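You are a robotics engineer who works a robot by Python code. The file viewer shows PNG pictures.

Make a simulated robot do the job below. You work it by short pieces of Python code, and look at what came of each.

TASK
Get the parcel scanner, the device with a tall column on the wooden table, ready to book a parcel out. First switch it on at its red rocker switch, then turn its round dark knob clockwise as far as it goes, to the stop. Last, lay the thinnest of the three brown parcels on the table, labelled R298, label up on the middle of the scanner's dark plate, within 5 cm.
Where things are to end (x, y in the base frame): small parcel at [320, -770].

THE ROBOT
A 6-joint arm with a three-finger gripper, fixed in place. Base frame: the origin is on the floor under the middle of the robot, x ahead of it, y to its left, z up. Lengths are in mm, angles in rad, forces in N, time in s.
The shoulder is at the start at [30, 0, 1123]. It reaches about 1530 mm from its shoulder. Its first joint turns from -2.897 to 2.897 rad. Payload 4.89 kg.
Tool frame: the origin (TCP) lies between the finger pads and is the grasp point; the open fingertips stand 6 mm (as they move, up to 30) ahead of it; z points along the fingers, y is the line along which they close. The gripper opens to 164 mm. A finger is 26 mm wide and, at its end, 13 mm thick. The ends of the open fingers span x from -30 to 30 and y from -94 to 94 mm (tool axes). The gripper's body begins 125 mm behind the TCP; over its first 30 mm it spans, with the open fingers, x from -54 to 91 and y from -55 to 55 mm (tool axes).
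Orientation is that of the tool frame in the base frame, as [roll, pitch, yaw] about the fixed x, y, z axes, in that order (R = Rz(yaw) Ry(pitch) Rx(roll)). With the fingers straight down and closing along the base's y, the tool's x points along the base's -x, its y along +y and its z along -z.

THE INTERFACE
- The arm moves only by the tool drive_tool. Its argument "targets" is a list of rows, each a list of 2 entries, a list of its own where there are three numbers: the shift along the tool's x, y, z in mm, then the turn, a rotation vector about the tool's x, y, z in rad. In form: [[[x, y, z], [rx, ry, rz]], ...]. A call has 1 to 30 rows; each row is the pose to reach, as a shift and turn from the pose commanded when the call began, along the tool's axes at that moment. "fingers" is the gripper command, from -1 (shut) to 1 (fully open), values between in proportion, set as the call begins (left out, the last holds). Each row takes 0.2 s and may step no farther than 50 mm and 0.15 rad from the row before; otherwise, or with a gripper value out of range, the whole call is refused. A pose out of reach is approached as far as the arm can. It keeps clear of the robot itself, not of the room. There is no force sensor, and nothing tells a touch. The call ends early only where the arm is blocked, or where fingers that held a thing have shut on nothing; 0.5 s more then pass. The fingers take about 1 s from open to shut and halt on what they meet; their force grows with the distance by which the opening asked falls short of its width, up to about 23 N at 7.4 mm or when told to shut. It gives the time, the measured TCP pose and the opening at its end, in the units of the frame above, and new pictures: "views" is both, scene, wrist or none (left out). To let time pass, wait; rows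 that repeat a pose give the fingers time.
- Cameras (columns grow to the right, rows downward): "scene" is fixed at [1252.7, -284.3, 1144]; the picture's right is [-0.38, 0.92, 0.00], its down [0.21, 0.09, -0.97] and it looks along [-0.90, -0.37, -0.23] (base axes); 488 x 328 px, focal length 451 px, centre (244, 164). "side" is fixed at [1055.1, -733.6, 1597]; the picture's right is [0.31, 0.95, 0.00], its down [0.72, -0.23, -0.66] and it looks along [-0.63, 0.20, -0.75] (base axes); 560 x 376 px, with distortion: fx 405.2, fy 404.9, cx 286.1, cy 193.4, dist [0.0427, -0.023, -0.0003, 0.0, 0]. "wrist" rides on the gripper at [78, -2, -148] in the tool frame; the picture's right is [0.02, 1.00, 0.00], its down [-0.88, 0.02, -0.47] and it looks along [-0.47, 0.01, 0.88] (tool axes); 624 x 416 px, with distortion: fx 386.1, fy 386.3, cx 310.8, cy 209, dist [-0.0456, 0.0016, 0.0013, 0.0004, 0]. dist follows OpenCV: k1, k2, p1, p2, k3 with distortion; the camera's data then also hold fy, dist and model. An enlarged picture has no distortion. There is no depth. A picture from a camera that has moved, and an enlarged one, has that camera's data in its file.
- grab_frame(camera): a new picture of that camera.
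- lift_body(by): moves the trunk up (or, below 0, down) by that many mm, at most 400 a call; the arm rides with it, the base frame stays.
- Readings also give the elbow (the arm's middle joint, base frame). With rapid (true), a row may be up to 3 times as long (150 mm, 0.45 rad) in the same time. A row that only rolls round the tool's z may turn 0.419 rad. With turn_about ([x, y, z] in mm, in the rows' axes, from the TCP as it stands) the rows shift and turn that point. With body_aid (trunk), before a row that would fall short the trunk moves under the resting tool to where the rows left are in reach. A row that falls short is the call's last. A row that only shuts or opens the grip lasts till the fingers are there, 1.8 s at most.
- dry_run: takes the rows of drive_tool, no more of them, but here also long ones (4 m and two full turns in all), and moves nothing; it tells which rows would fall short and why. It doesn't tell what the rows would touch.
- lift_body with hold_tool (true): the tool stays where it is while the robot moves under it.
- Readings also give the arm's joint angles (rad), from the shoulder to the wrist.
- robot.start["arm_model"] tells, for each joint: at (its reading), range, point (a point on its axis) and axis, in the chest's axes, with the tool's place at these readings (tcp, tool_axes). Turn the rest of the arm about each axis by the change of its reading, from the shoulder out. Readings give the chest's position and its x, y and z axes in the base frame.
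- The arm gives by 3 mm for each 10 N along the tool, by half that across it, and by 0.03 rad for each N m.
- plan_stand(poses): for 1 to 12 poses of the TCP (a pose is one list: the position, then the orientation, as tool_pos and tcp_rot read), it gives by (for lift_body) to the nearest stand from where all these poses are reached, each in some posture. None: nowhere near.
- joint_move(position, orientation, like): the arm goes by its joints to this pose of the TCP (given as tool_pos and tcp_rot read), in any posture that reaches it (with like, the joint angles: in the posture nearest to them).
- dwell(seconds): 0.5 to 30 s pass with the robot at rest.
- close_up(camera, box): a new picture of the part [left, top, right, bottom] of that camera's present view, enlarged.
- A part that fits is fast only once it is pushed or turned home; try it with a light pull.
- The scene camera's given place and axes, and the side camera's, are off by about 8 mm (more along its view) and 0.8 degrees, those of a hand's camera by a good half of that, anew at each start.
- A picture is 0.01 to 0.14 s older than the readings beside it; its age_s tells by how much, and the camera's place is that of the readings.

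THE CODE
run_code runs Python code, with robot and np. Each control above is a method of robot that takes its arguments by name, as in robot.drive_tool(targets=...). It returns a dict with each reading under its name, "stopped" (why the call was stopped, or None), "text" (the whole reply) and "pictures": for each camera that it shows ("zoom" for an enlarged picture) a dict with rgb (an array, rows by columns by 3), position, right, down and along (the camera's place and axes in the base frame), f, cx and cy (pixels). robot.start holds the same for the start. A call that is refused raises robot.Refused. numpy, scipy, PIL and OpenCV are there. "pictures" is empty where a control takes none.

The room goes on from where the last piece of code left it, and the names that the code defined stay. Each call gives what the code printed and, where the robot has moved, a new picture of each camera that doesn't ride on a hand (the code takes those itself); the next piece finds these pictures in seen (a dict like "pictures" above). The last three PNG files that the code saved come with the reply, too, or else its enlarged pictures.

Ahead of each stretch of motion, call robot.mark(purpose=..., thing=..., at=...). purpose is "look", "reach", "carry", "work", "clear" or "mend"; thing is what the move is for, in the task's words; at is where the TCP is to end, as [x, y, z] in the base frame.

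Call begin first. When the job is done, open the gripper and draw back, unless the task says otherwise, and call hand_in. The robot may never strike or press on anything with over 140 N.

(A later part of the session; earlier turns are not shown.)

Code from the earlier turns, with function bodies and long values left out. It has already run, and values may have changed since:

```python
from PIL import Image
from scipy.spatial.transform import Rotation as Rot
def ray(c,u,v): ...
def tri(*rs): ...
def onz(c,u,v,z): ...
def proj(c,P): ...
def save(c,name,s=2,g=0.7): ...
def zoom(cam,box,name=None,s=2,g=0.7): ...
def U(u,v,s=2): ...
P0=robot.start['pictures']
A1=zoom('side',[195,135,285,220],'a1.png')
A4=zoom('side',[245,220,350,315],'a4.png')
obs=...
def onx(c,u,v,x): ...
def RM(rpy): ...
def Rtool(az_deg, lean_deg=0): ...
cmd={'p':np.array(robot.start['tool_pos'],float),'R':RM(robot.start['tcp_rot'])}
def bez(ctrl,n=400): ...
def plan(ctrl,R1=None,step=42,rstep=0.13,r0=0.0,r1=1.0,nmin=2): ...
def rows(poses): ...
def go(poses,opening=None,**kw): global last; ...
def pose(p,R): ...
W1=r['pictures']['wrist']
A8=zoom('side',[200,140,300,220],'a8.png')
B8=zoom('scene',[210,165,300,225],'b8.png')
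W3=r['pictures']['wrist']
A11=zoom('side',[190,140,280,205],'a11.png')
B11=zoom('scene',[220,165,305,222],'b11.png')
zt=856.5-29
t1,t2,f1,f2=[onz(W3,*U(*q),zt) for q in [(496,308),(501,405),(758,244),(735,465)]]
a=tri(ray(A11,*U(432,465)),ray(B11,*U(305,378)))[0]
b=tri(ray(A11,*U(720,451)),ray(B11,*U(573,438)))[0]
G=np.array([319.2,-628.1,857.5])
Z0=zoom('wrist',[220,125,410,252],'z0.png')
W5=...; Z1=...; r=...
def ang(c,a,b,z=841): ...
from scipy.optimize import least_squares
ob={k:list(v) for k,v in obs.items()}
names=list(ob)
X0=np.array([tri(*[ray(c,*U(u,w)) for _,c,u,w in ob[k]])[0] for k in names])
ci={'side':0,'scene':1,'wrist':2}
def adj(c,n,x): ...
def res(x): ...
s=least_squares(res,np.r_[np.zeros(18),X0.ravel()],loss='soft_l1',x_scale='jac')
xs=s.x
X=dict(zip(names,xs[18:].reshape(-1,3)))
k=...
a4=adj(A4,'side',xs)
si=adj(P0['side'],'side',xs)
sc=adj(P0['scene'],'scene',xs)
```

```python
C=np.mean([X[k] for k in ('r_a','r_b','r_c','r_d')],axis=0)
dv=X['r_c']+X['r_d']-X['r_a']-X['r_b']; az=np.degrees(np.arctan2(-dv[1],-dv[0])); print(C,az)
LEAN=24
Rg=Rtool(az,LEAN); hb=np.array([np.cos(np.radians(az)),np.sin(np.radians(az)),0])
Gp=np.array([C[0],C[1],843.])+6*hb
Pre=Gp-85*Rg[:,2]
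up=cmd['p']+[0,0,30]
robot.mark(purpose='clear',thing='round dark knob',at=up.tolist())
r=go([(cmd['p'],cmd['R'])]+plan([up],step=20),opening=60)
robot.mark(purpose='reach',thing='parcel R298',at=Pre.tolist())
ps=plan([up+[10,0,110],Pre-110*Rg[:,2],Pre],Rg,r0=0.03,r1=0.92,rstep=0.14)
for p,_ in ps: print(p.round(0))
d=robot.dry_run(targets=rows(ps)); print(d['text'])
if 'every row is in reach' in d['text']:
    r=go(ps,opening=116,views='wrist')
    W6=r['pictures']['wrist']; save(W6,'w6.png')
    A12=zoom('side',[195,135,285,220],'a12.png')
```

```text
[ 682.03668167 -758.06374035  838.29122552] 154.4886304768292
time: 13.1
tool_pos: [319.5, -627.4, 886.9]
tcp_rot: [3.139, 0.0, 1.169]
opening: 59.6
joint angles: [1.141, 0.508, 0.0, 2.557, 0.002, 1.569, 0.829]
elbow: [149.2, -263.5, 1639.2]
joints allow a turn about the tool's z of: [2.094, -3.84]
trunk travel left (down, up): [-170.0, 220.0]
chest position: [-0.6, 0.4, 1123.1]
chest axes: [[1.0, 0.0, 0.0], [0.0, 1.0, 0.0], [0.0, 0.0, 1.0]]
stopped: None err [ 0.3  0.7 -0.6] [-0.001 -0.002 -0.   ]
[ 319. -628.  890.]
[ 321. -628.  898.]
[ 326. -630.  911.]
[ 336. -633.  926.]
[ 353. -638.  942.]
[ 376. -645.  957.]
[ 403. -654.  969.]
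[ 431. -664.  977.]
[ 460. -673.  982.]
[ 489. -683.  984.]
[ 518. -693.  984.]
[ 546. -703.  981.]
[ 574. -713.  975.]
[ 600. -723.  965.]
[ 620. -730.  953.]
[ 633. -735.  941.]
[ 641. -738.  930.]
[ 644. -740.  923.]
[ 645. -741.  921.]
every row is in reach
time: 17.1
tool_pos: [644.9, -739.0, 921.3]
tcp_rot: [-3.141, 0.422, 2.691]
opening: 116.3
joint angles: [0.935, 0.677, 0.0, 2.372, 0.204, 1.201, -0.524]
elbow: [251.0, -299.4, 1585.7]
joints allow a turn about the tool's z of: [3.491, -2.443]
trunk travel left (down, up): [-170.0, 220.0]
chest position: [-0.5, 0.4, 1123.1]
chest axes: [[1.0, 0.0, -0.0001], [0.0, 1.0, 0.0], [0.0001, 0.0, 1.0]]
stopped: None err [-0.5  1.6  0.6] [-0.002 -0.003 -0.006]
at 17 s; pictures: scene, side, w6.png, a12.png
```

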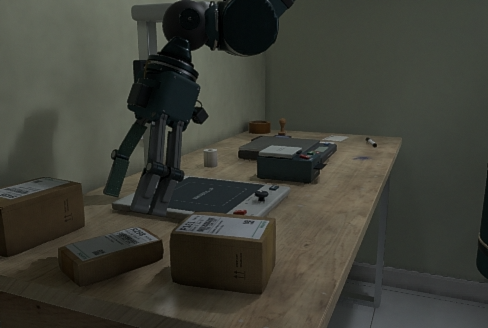

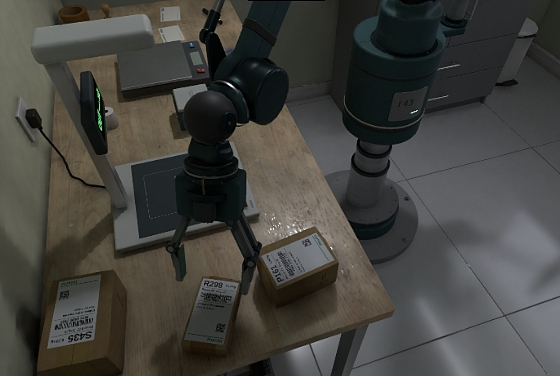

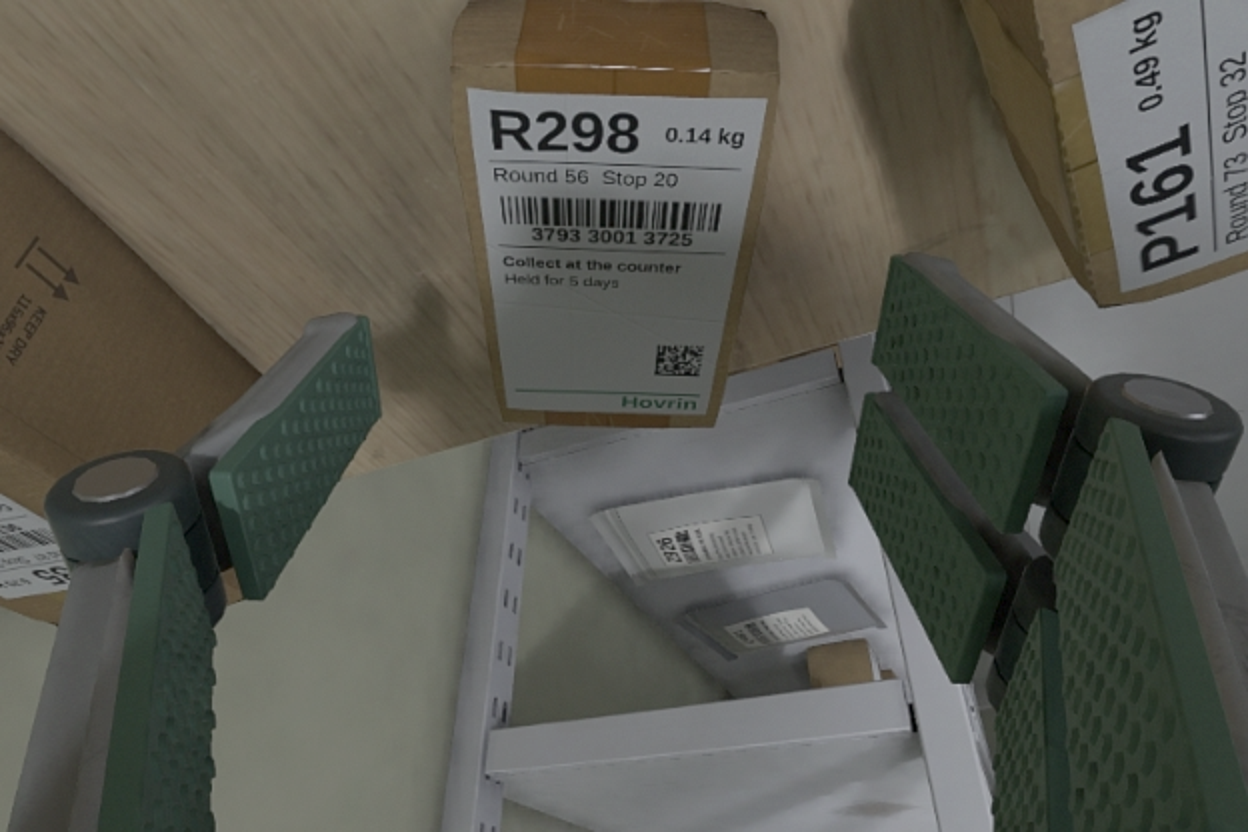

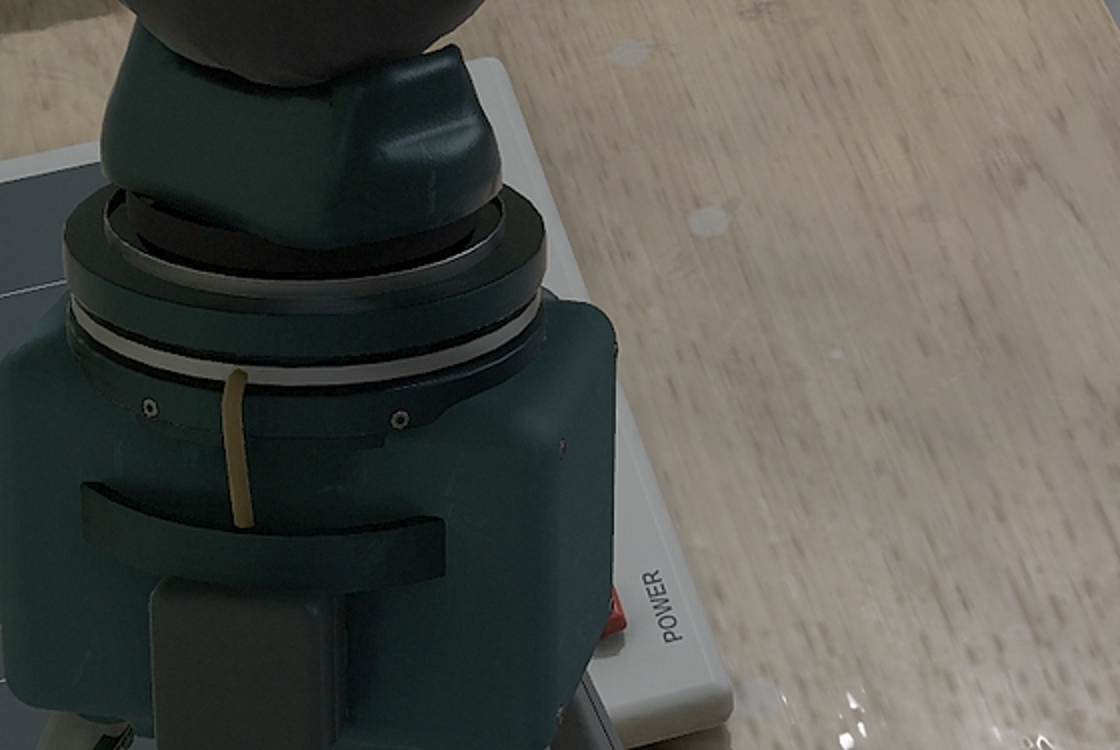

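```python
w6=adj(W6,'wrist',xs)
dl=[]
for k,q in {'rl_a':(467,88),'rl_b':(767,99),'rl_c':(706,414),'rl_d':(506,408)}.items():
    p=onz(w6,*U(*q),X[k][2]); dl.append(p-X[k]); print(k,(p-X[k]).round(1))
dl=np.mean(dl,axis=0)
if np.linalg.norm(dl)<6:
    Gp2=Gp+dl*0.7+[0,-0.7,0]
    robot.mark(purpose='reach',thing='parcel R298',at=Gp2.tolist())
    go(plan([Gp2],step=24))
    r=go([(Gp2,Rg)],opening=0,views='wrist')
    W7=r['pictures']['wrist']; save(W7,'w7.png')
    B13=zoom('scene',[40,190,190,295],'b13.png')
    B14=zoom('scene',[220,172,300,226],'b14.png')
```

```text
rl_a [ 0.2 -1.2  0. ]
rl_b [-0.2 -0.6  0. ]
rl_c [-1.3 -0.9  0. ]
rl_d [-0.9 -1.7  0. ]
time: 18.8
tool_pos: [676.5, -757.7, 843.0]
tcp_rot: [-3.141, 0.422, 2.691]
opening: 116.3
joint angles: [0.918, 0.813, 0.0, 2.435, 0.197, 1.197, -0.504]
elbow: [293.4, -346.4, 1529.6]
joints allow a turn about the tool's z of: [3.491, -2.443]
trunk travel left (down, up): [-170.0, 220.0]
chest position: [-0.6, 0.3, 1123.1]
chest axes: [[1.0, 0.0, 0.0], [0.0, 1.0, 0.0001], [0.0, -0.0001, 1.0]]
stopped: None err [ 0.3 -0.7  0. ] [-0.002 -0.003 -0.006]
time: 20.2
tool_pos: [676.9, -755.5, 843.5]
tcp_rot: [-3.138, 0.419, 2.696]
opening: 86.7
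joint angles: [0.918, 0.813, 0.0, 2.435, 0.199, 1.197, -0.511]
elbow: [290.2, -343.0, 1530.4]
joints allow a turn about the tool's z of: [3.491, -2.443]
trunk travel left (down, up): [-170.0, 220.0]
chest position: [-0.6, 0.4, 1123.1]
chest axes: [[1.0, 0.0, 0.0], [0.0, 1.0, 0.0], [0.0, 0.0, 1.0]]
stopped: None err [0.7 1.5 0.5] [-0.003  0.001 -0.002]
at 20 s; pictures: scene, side, w7.png, b13.png, b14.png
```

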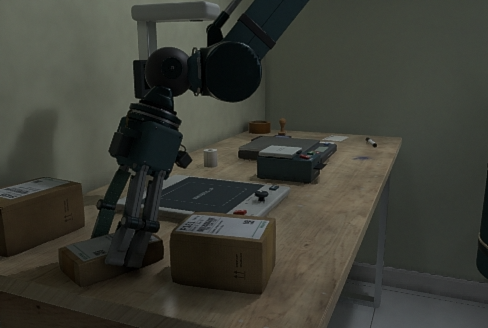

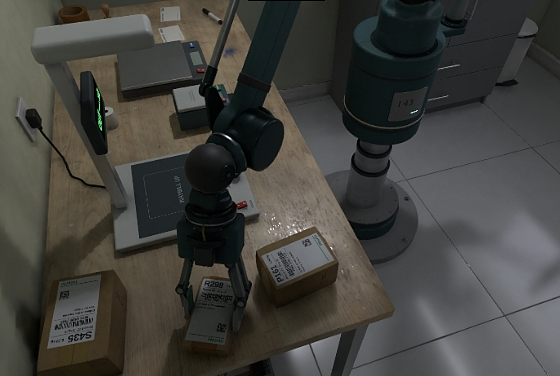

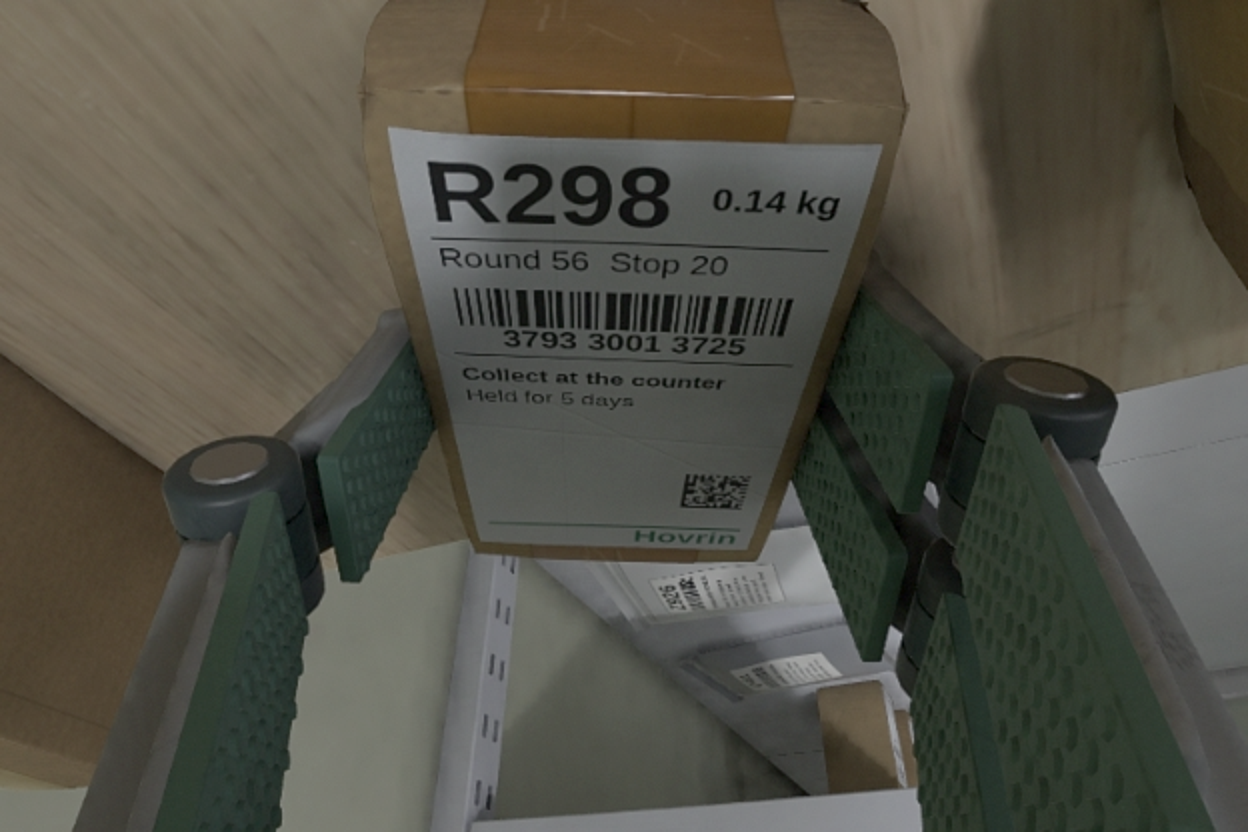

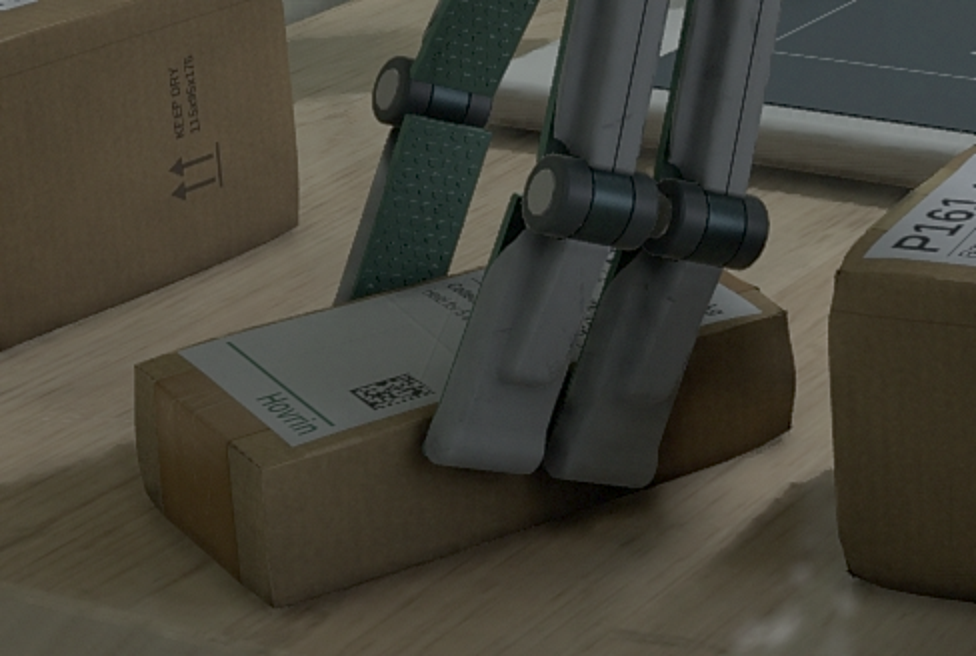

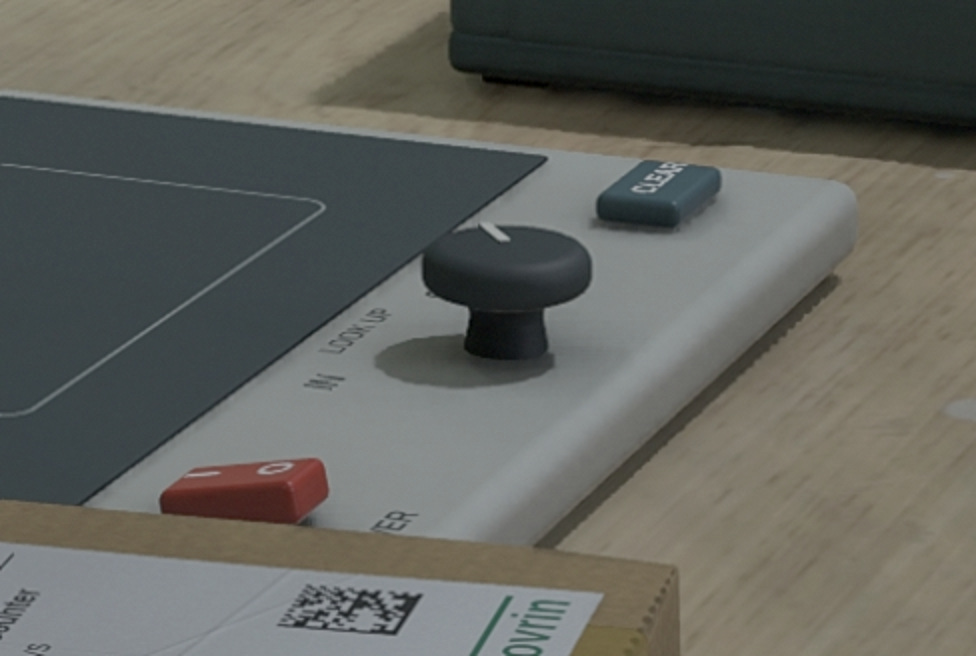

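```python
Rp=Rtool(90,LEAN)
Pl=np.array([321,-772+6,864.2])
g=cmd['p']
ps=plan([g+[0,0,95],g+[0,0,105],Pl+[0,0,65],Pl+[0,0,65],Pl],Rp,step=32,r0=0.2,r1=0.85)
def dbox(p,lo,hi): return np.linalg.norm(np.maximum(0,np.maximum(np.array(lo)-p,p-np.array(hi))))
for p,R in ps:
    w=p-297*R[:,2]; print(p.round(0),round(np.degrees(np.arctan2(R[1,0],R[0,0]))),'head clr',round(dbox(w,[285,-945,1212],[362,-738,1268])-48))
d=robot.dry_run(targets=rows(ps)); print(d['text'])
ok=min(dbox(p-297*R[:,2],[285,-945,1212],[362,-738,1268])-48 for p,R in ps)>30
if ok and 'every row is in reach' in d['text']:
    robot.mark(purpose='carry',thing='parcel R298',at=Pl.tolist())
    r=go(ps,views='wrist')
    W8=r['pictures']['wrist']; save(W8,'w8.png')
    B15=zoom('scene',[140,150,270,225],'b15.png')
    A15=zoom('side',[100,135,270,255],'a15.png')
```

```text
[ 676. -757.  846.] 154 head clr 181
[ 676. -757.  854.] 154 head clr 177
[ 676. -757.  867.] 154 head clr 172
[ 672. -757.  885.] 154 head clr 164
[ 660. -757.  905.] 154 head clr 147
[ 635. -758.  919.] 153 head clr 122
[ 604. -759.  926.] 146 head clr 102
[ 572. -760.  930.] 139 head clr 85
[ 540. -760.  932.] 132 head clr 71
[ 509. -761.  932.] 125 head clr 61
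[ 477. -762.  931.] 118 head clr 54
[ 445. -763.  929.] 111 head clr 50
[ 414. -764.  926.] 103 head clr 48
[ 382. -764.  921.] 96 head clr 48
[ 354. -765.  914.] 90 head clr 49
[ 333. -766.  903.] 90 head clr 52
[ 323. -766.  888.] 90 head clr 59
[ 321. -766.  875.] 90 head clr 66
[ 321. -766.  867.] 90 head clr 71
[ 321. -766.  864.] 90 head clr 72
every row is in reach
time: 24.4
tool_pos: [321.1, -764.1, 866.2]
tcp_rot: [-3.14, 0.422, 1.569]
opening: 86.7
joint angles: [1.147, 0.602, 0.0, 2.623, -0.185, 1.189, 0.463]
elbow: [168.1, -306.9, 1610.3]
joints allow a turn about the tool's z of: [2.443, -3.316]
trunk travel left (down, up): [-170.0, 220.0]
chest position: [-0.7, 0.6, 1123.2]
chest axes: [[1.0, 0.0, 0.0001], [0.0, 1.0, -0.0002], [-0.0001, 0.0002, 1.0]]
stopped: None err [0.1 1.9 2. ] [-0.003  0.001 -0.002]
at 24 s; pictures: scene, side, w8.png, b15.png, a15.png
```

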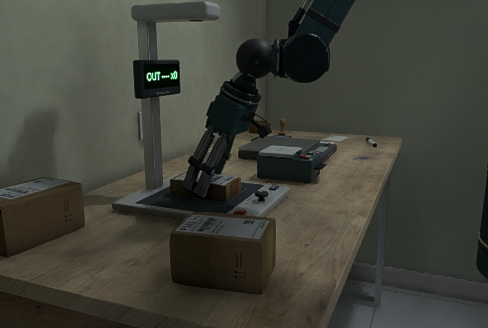

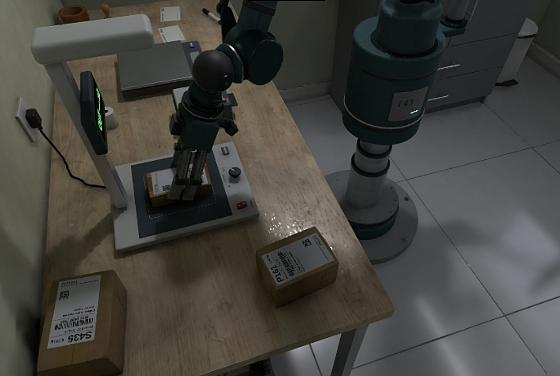

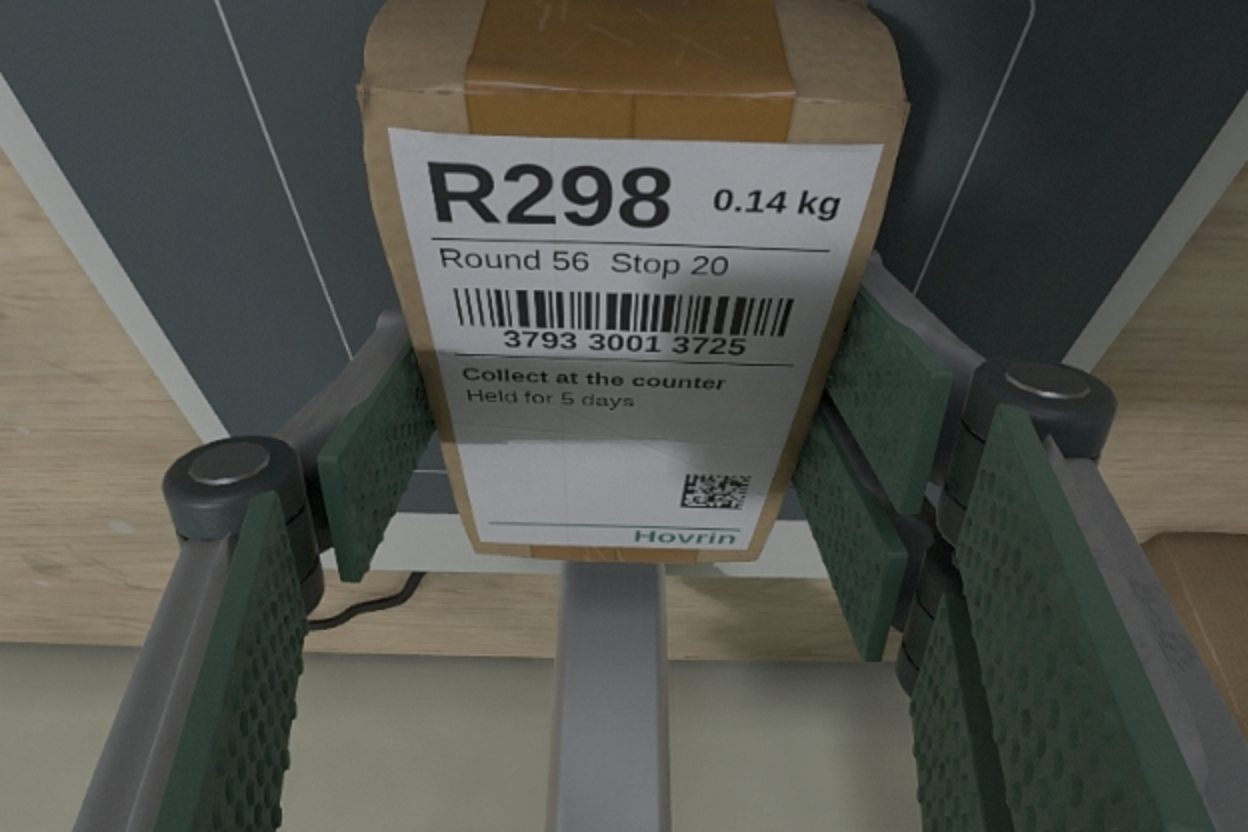

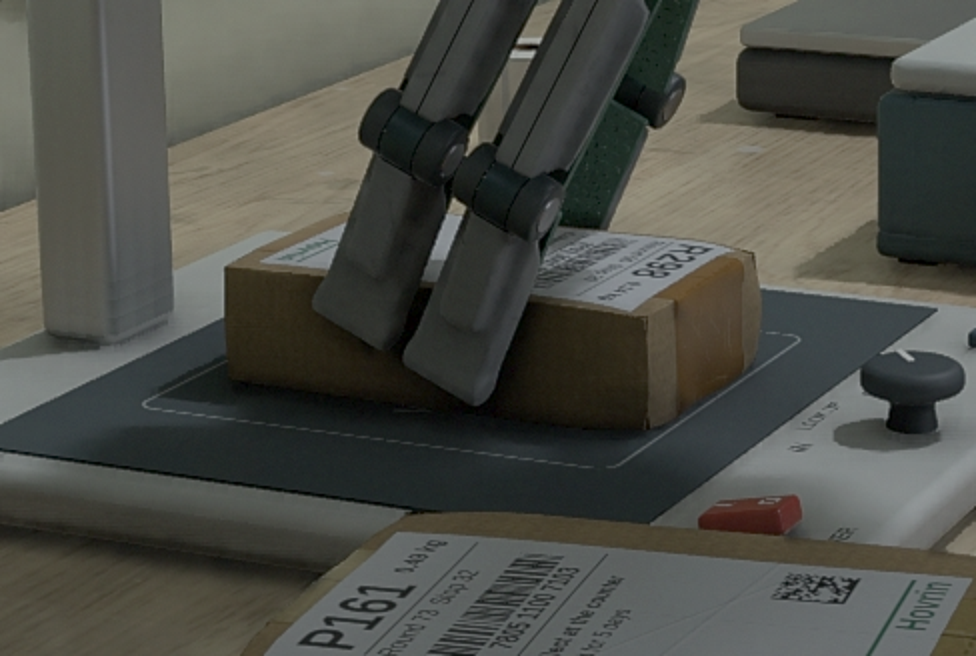

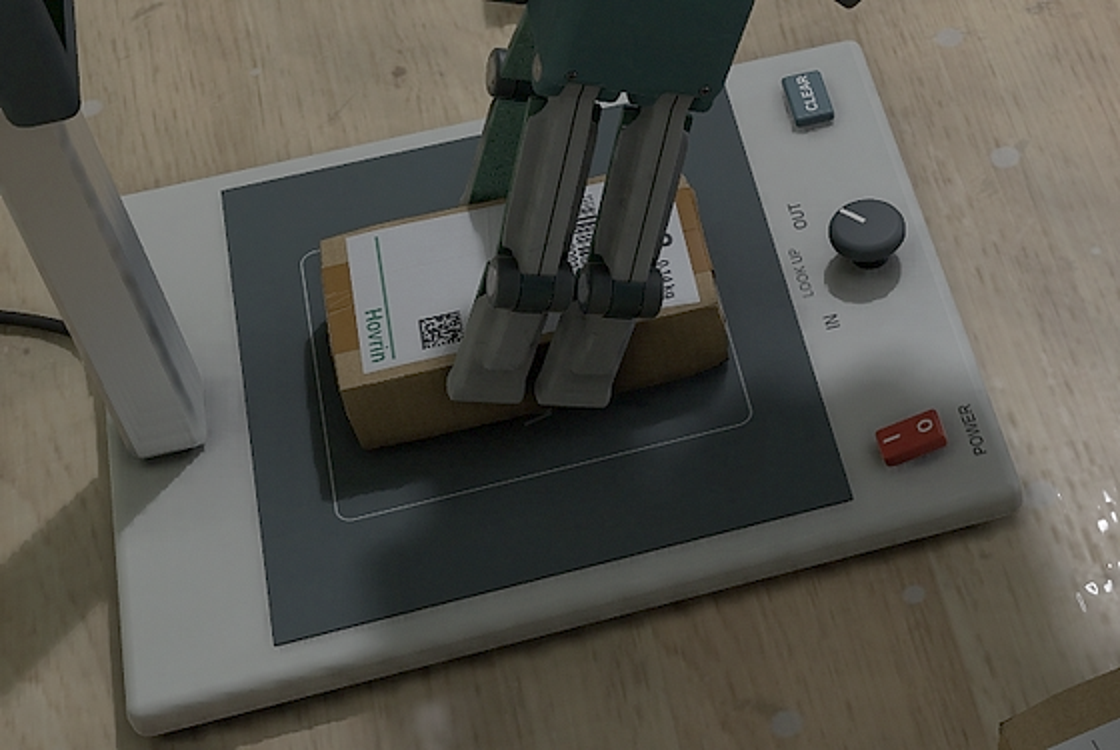

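```python
E=np.array([335,-610,1020.])
ps=[(cmd['p'],cmd['R'])]+plan([cmd['p']-125*Rp[:,2],E],step=34)
print([round(dbox(p-297*R[:,2],[285,-945,1212],[362,-738,1268])-48) for p,R in ps])
d=robot.dry_run(targets=rows(ps)); print(d['text'])
if 'every row is in reach' in d['text']:
    robot.mark(purpose='clear',thing='parcel R298',at=E.tolist())
    r=go(ps,opening=164)
    A16=zoom('side',[100,135,270,255],'a16.png')
    B16=zoom('scene',[120,50,200,104],'b16.png')
    B17=zoom('scene',[140,150,290,235],'b17.png')
```

```text
[72, 71, 69, 72, 86, 107, 131, 158, 182, 197, 202]
every row is in reach
time: 27.8
tool_pos: [333.3, -610.1, 1022.6]
tcp_rot: [-3.14, 0.42, 1.569]
opening: 163.9
joint angles: [1.014, 0.197, 0.0, 2.423, -0.236, 1.218, 0.602]
elbow: [89.5, -98.1, 1703.8]
joints allow a turn about the tool's z of: [2.269, -3.491]
trunk travel left (down, up): [-170.0, 220.0]
chest position: [-0.6, 0.5, 1123.1]
chest axes: [[1.0, 0.0, 0.0], [0.0, 1.0, -0.0001], [0.0, 0.0001, 1.0]]
stopped: None err [-1.7 -0.1  2.6] [-0.001  0.001 -0.002]
at 28 s; pictures: scene, side, a16.png, b16.png, b17.png
```

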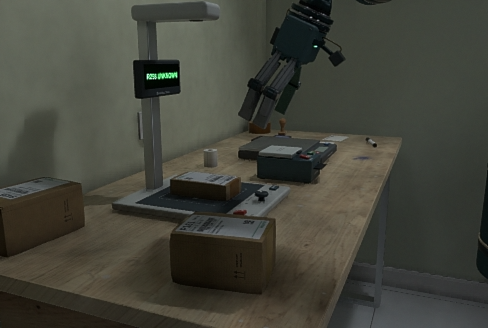

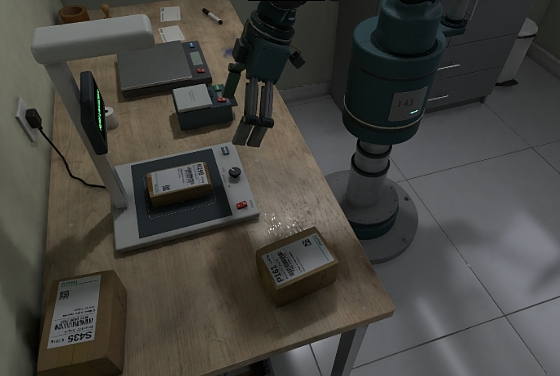

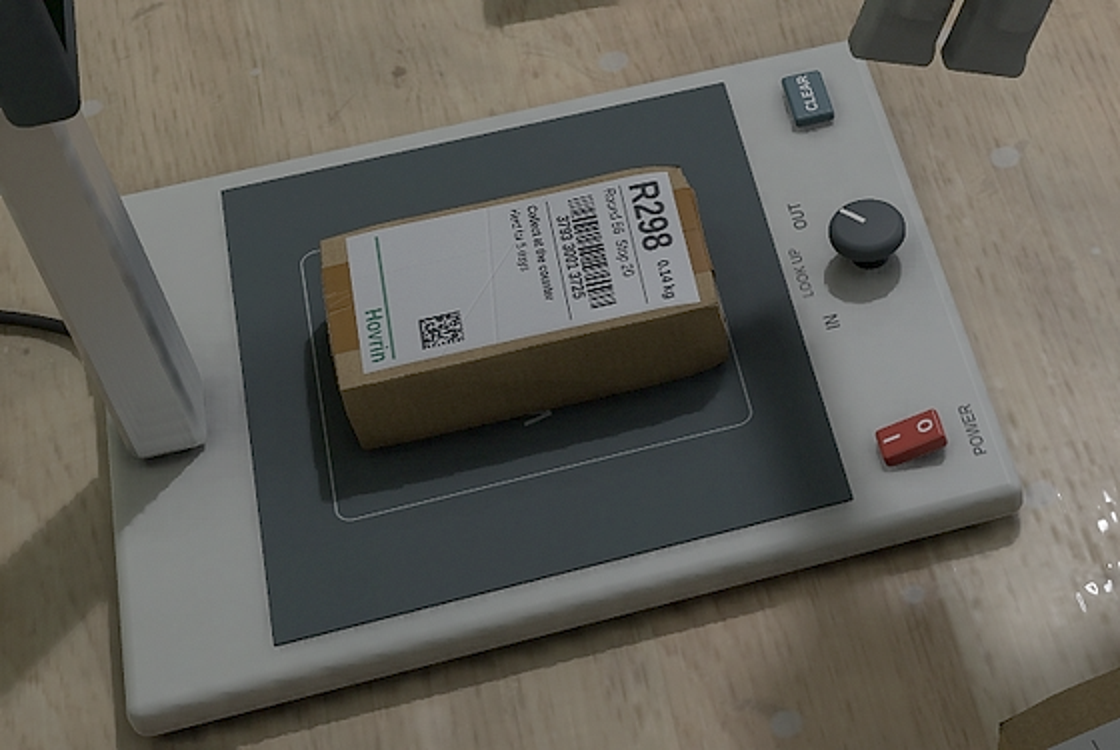

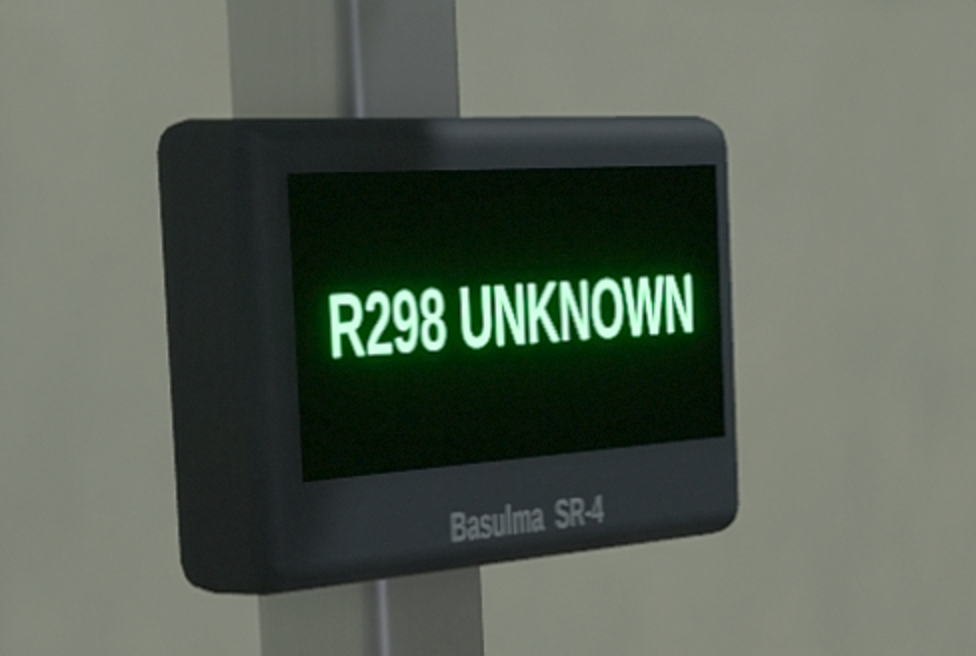

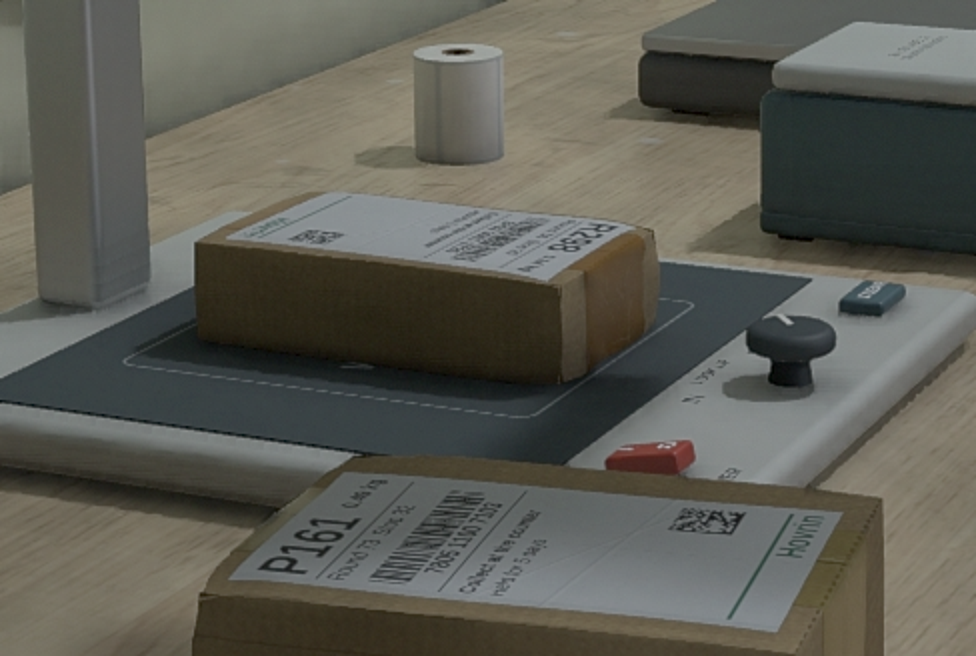

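```python
a=adj(A16,'side',xs)
c=np.mean([onz(a,*U(*q),860.5) for q in [(320,241),(680,167),(719,304),(340,391)]],axis=0)
print('parcel centre',c,'plate centre',np.mean([X['plate_'+k] for k in 'abcd'],axis=0))
print('knob',ang(a,(864,221),(840,209),843))
now=robot.grab_frame(camera='side')['pictures']['side']['rgb']
Image.fromarray(np.hstack([P0['side']['rgb'],now])).save('cmp.png')
Image.fromarray(np.clip(np.abs(now.astype(int)-P0['side']['rgb'])*4,0,255).astype(np.uint8)).resize((1120,752)).save('diff.png')
```

```text
parcel centre [ 323.74073882 -768.78708727  860.5       ] plate centre [ 322.12203697 -774.54740714  822.5980399 ]
knob -141.32216905340132
at 28 s; pictures: cmp.png, diff.png
```

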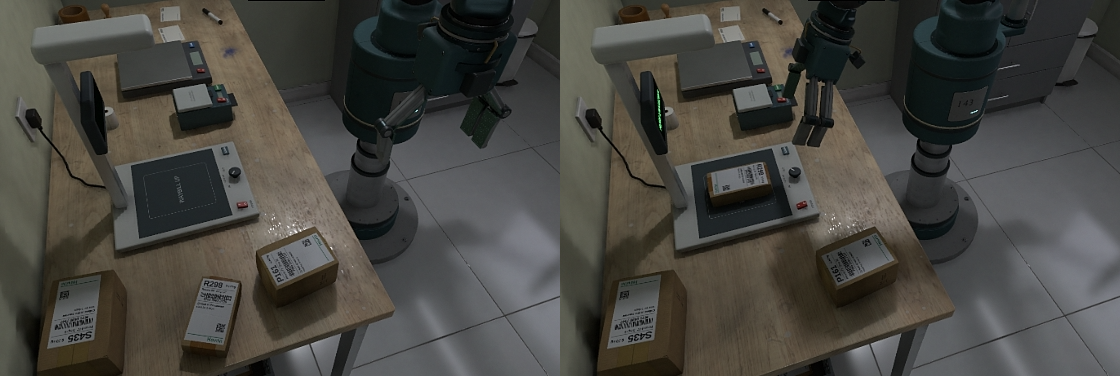

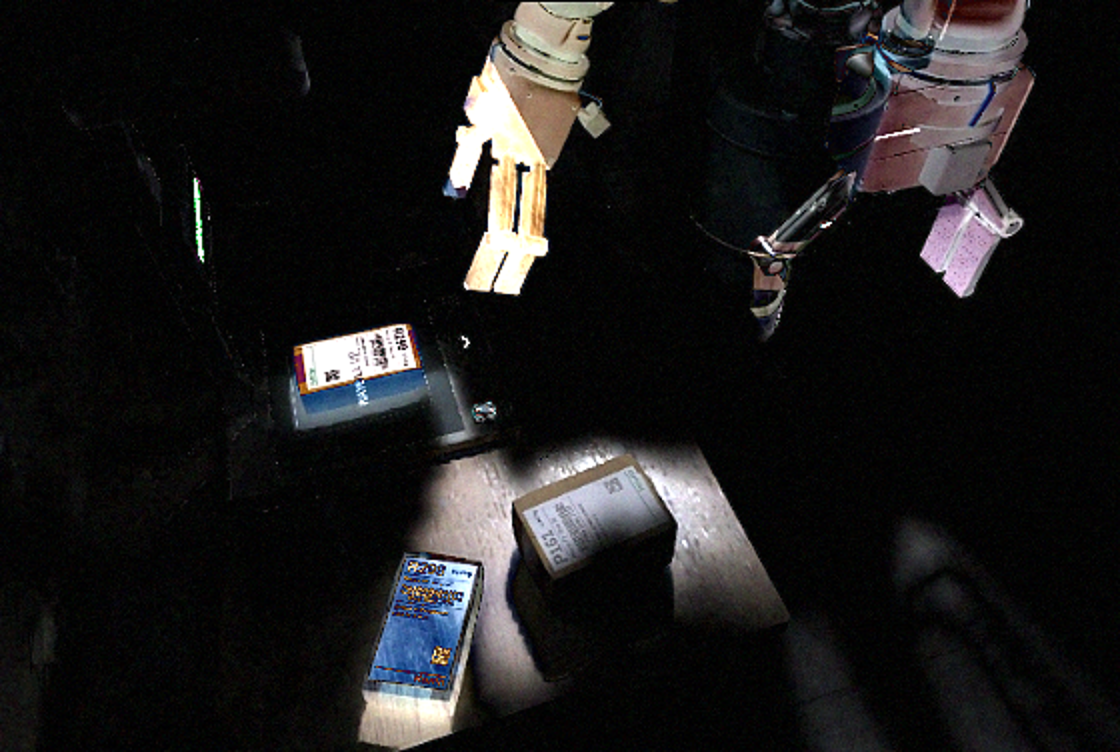

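Request:
hand_in()

```text
Handed in.
```

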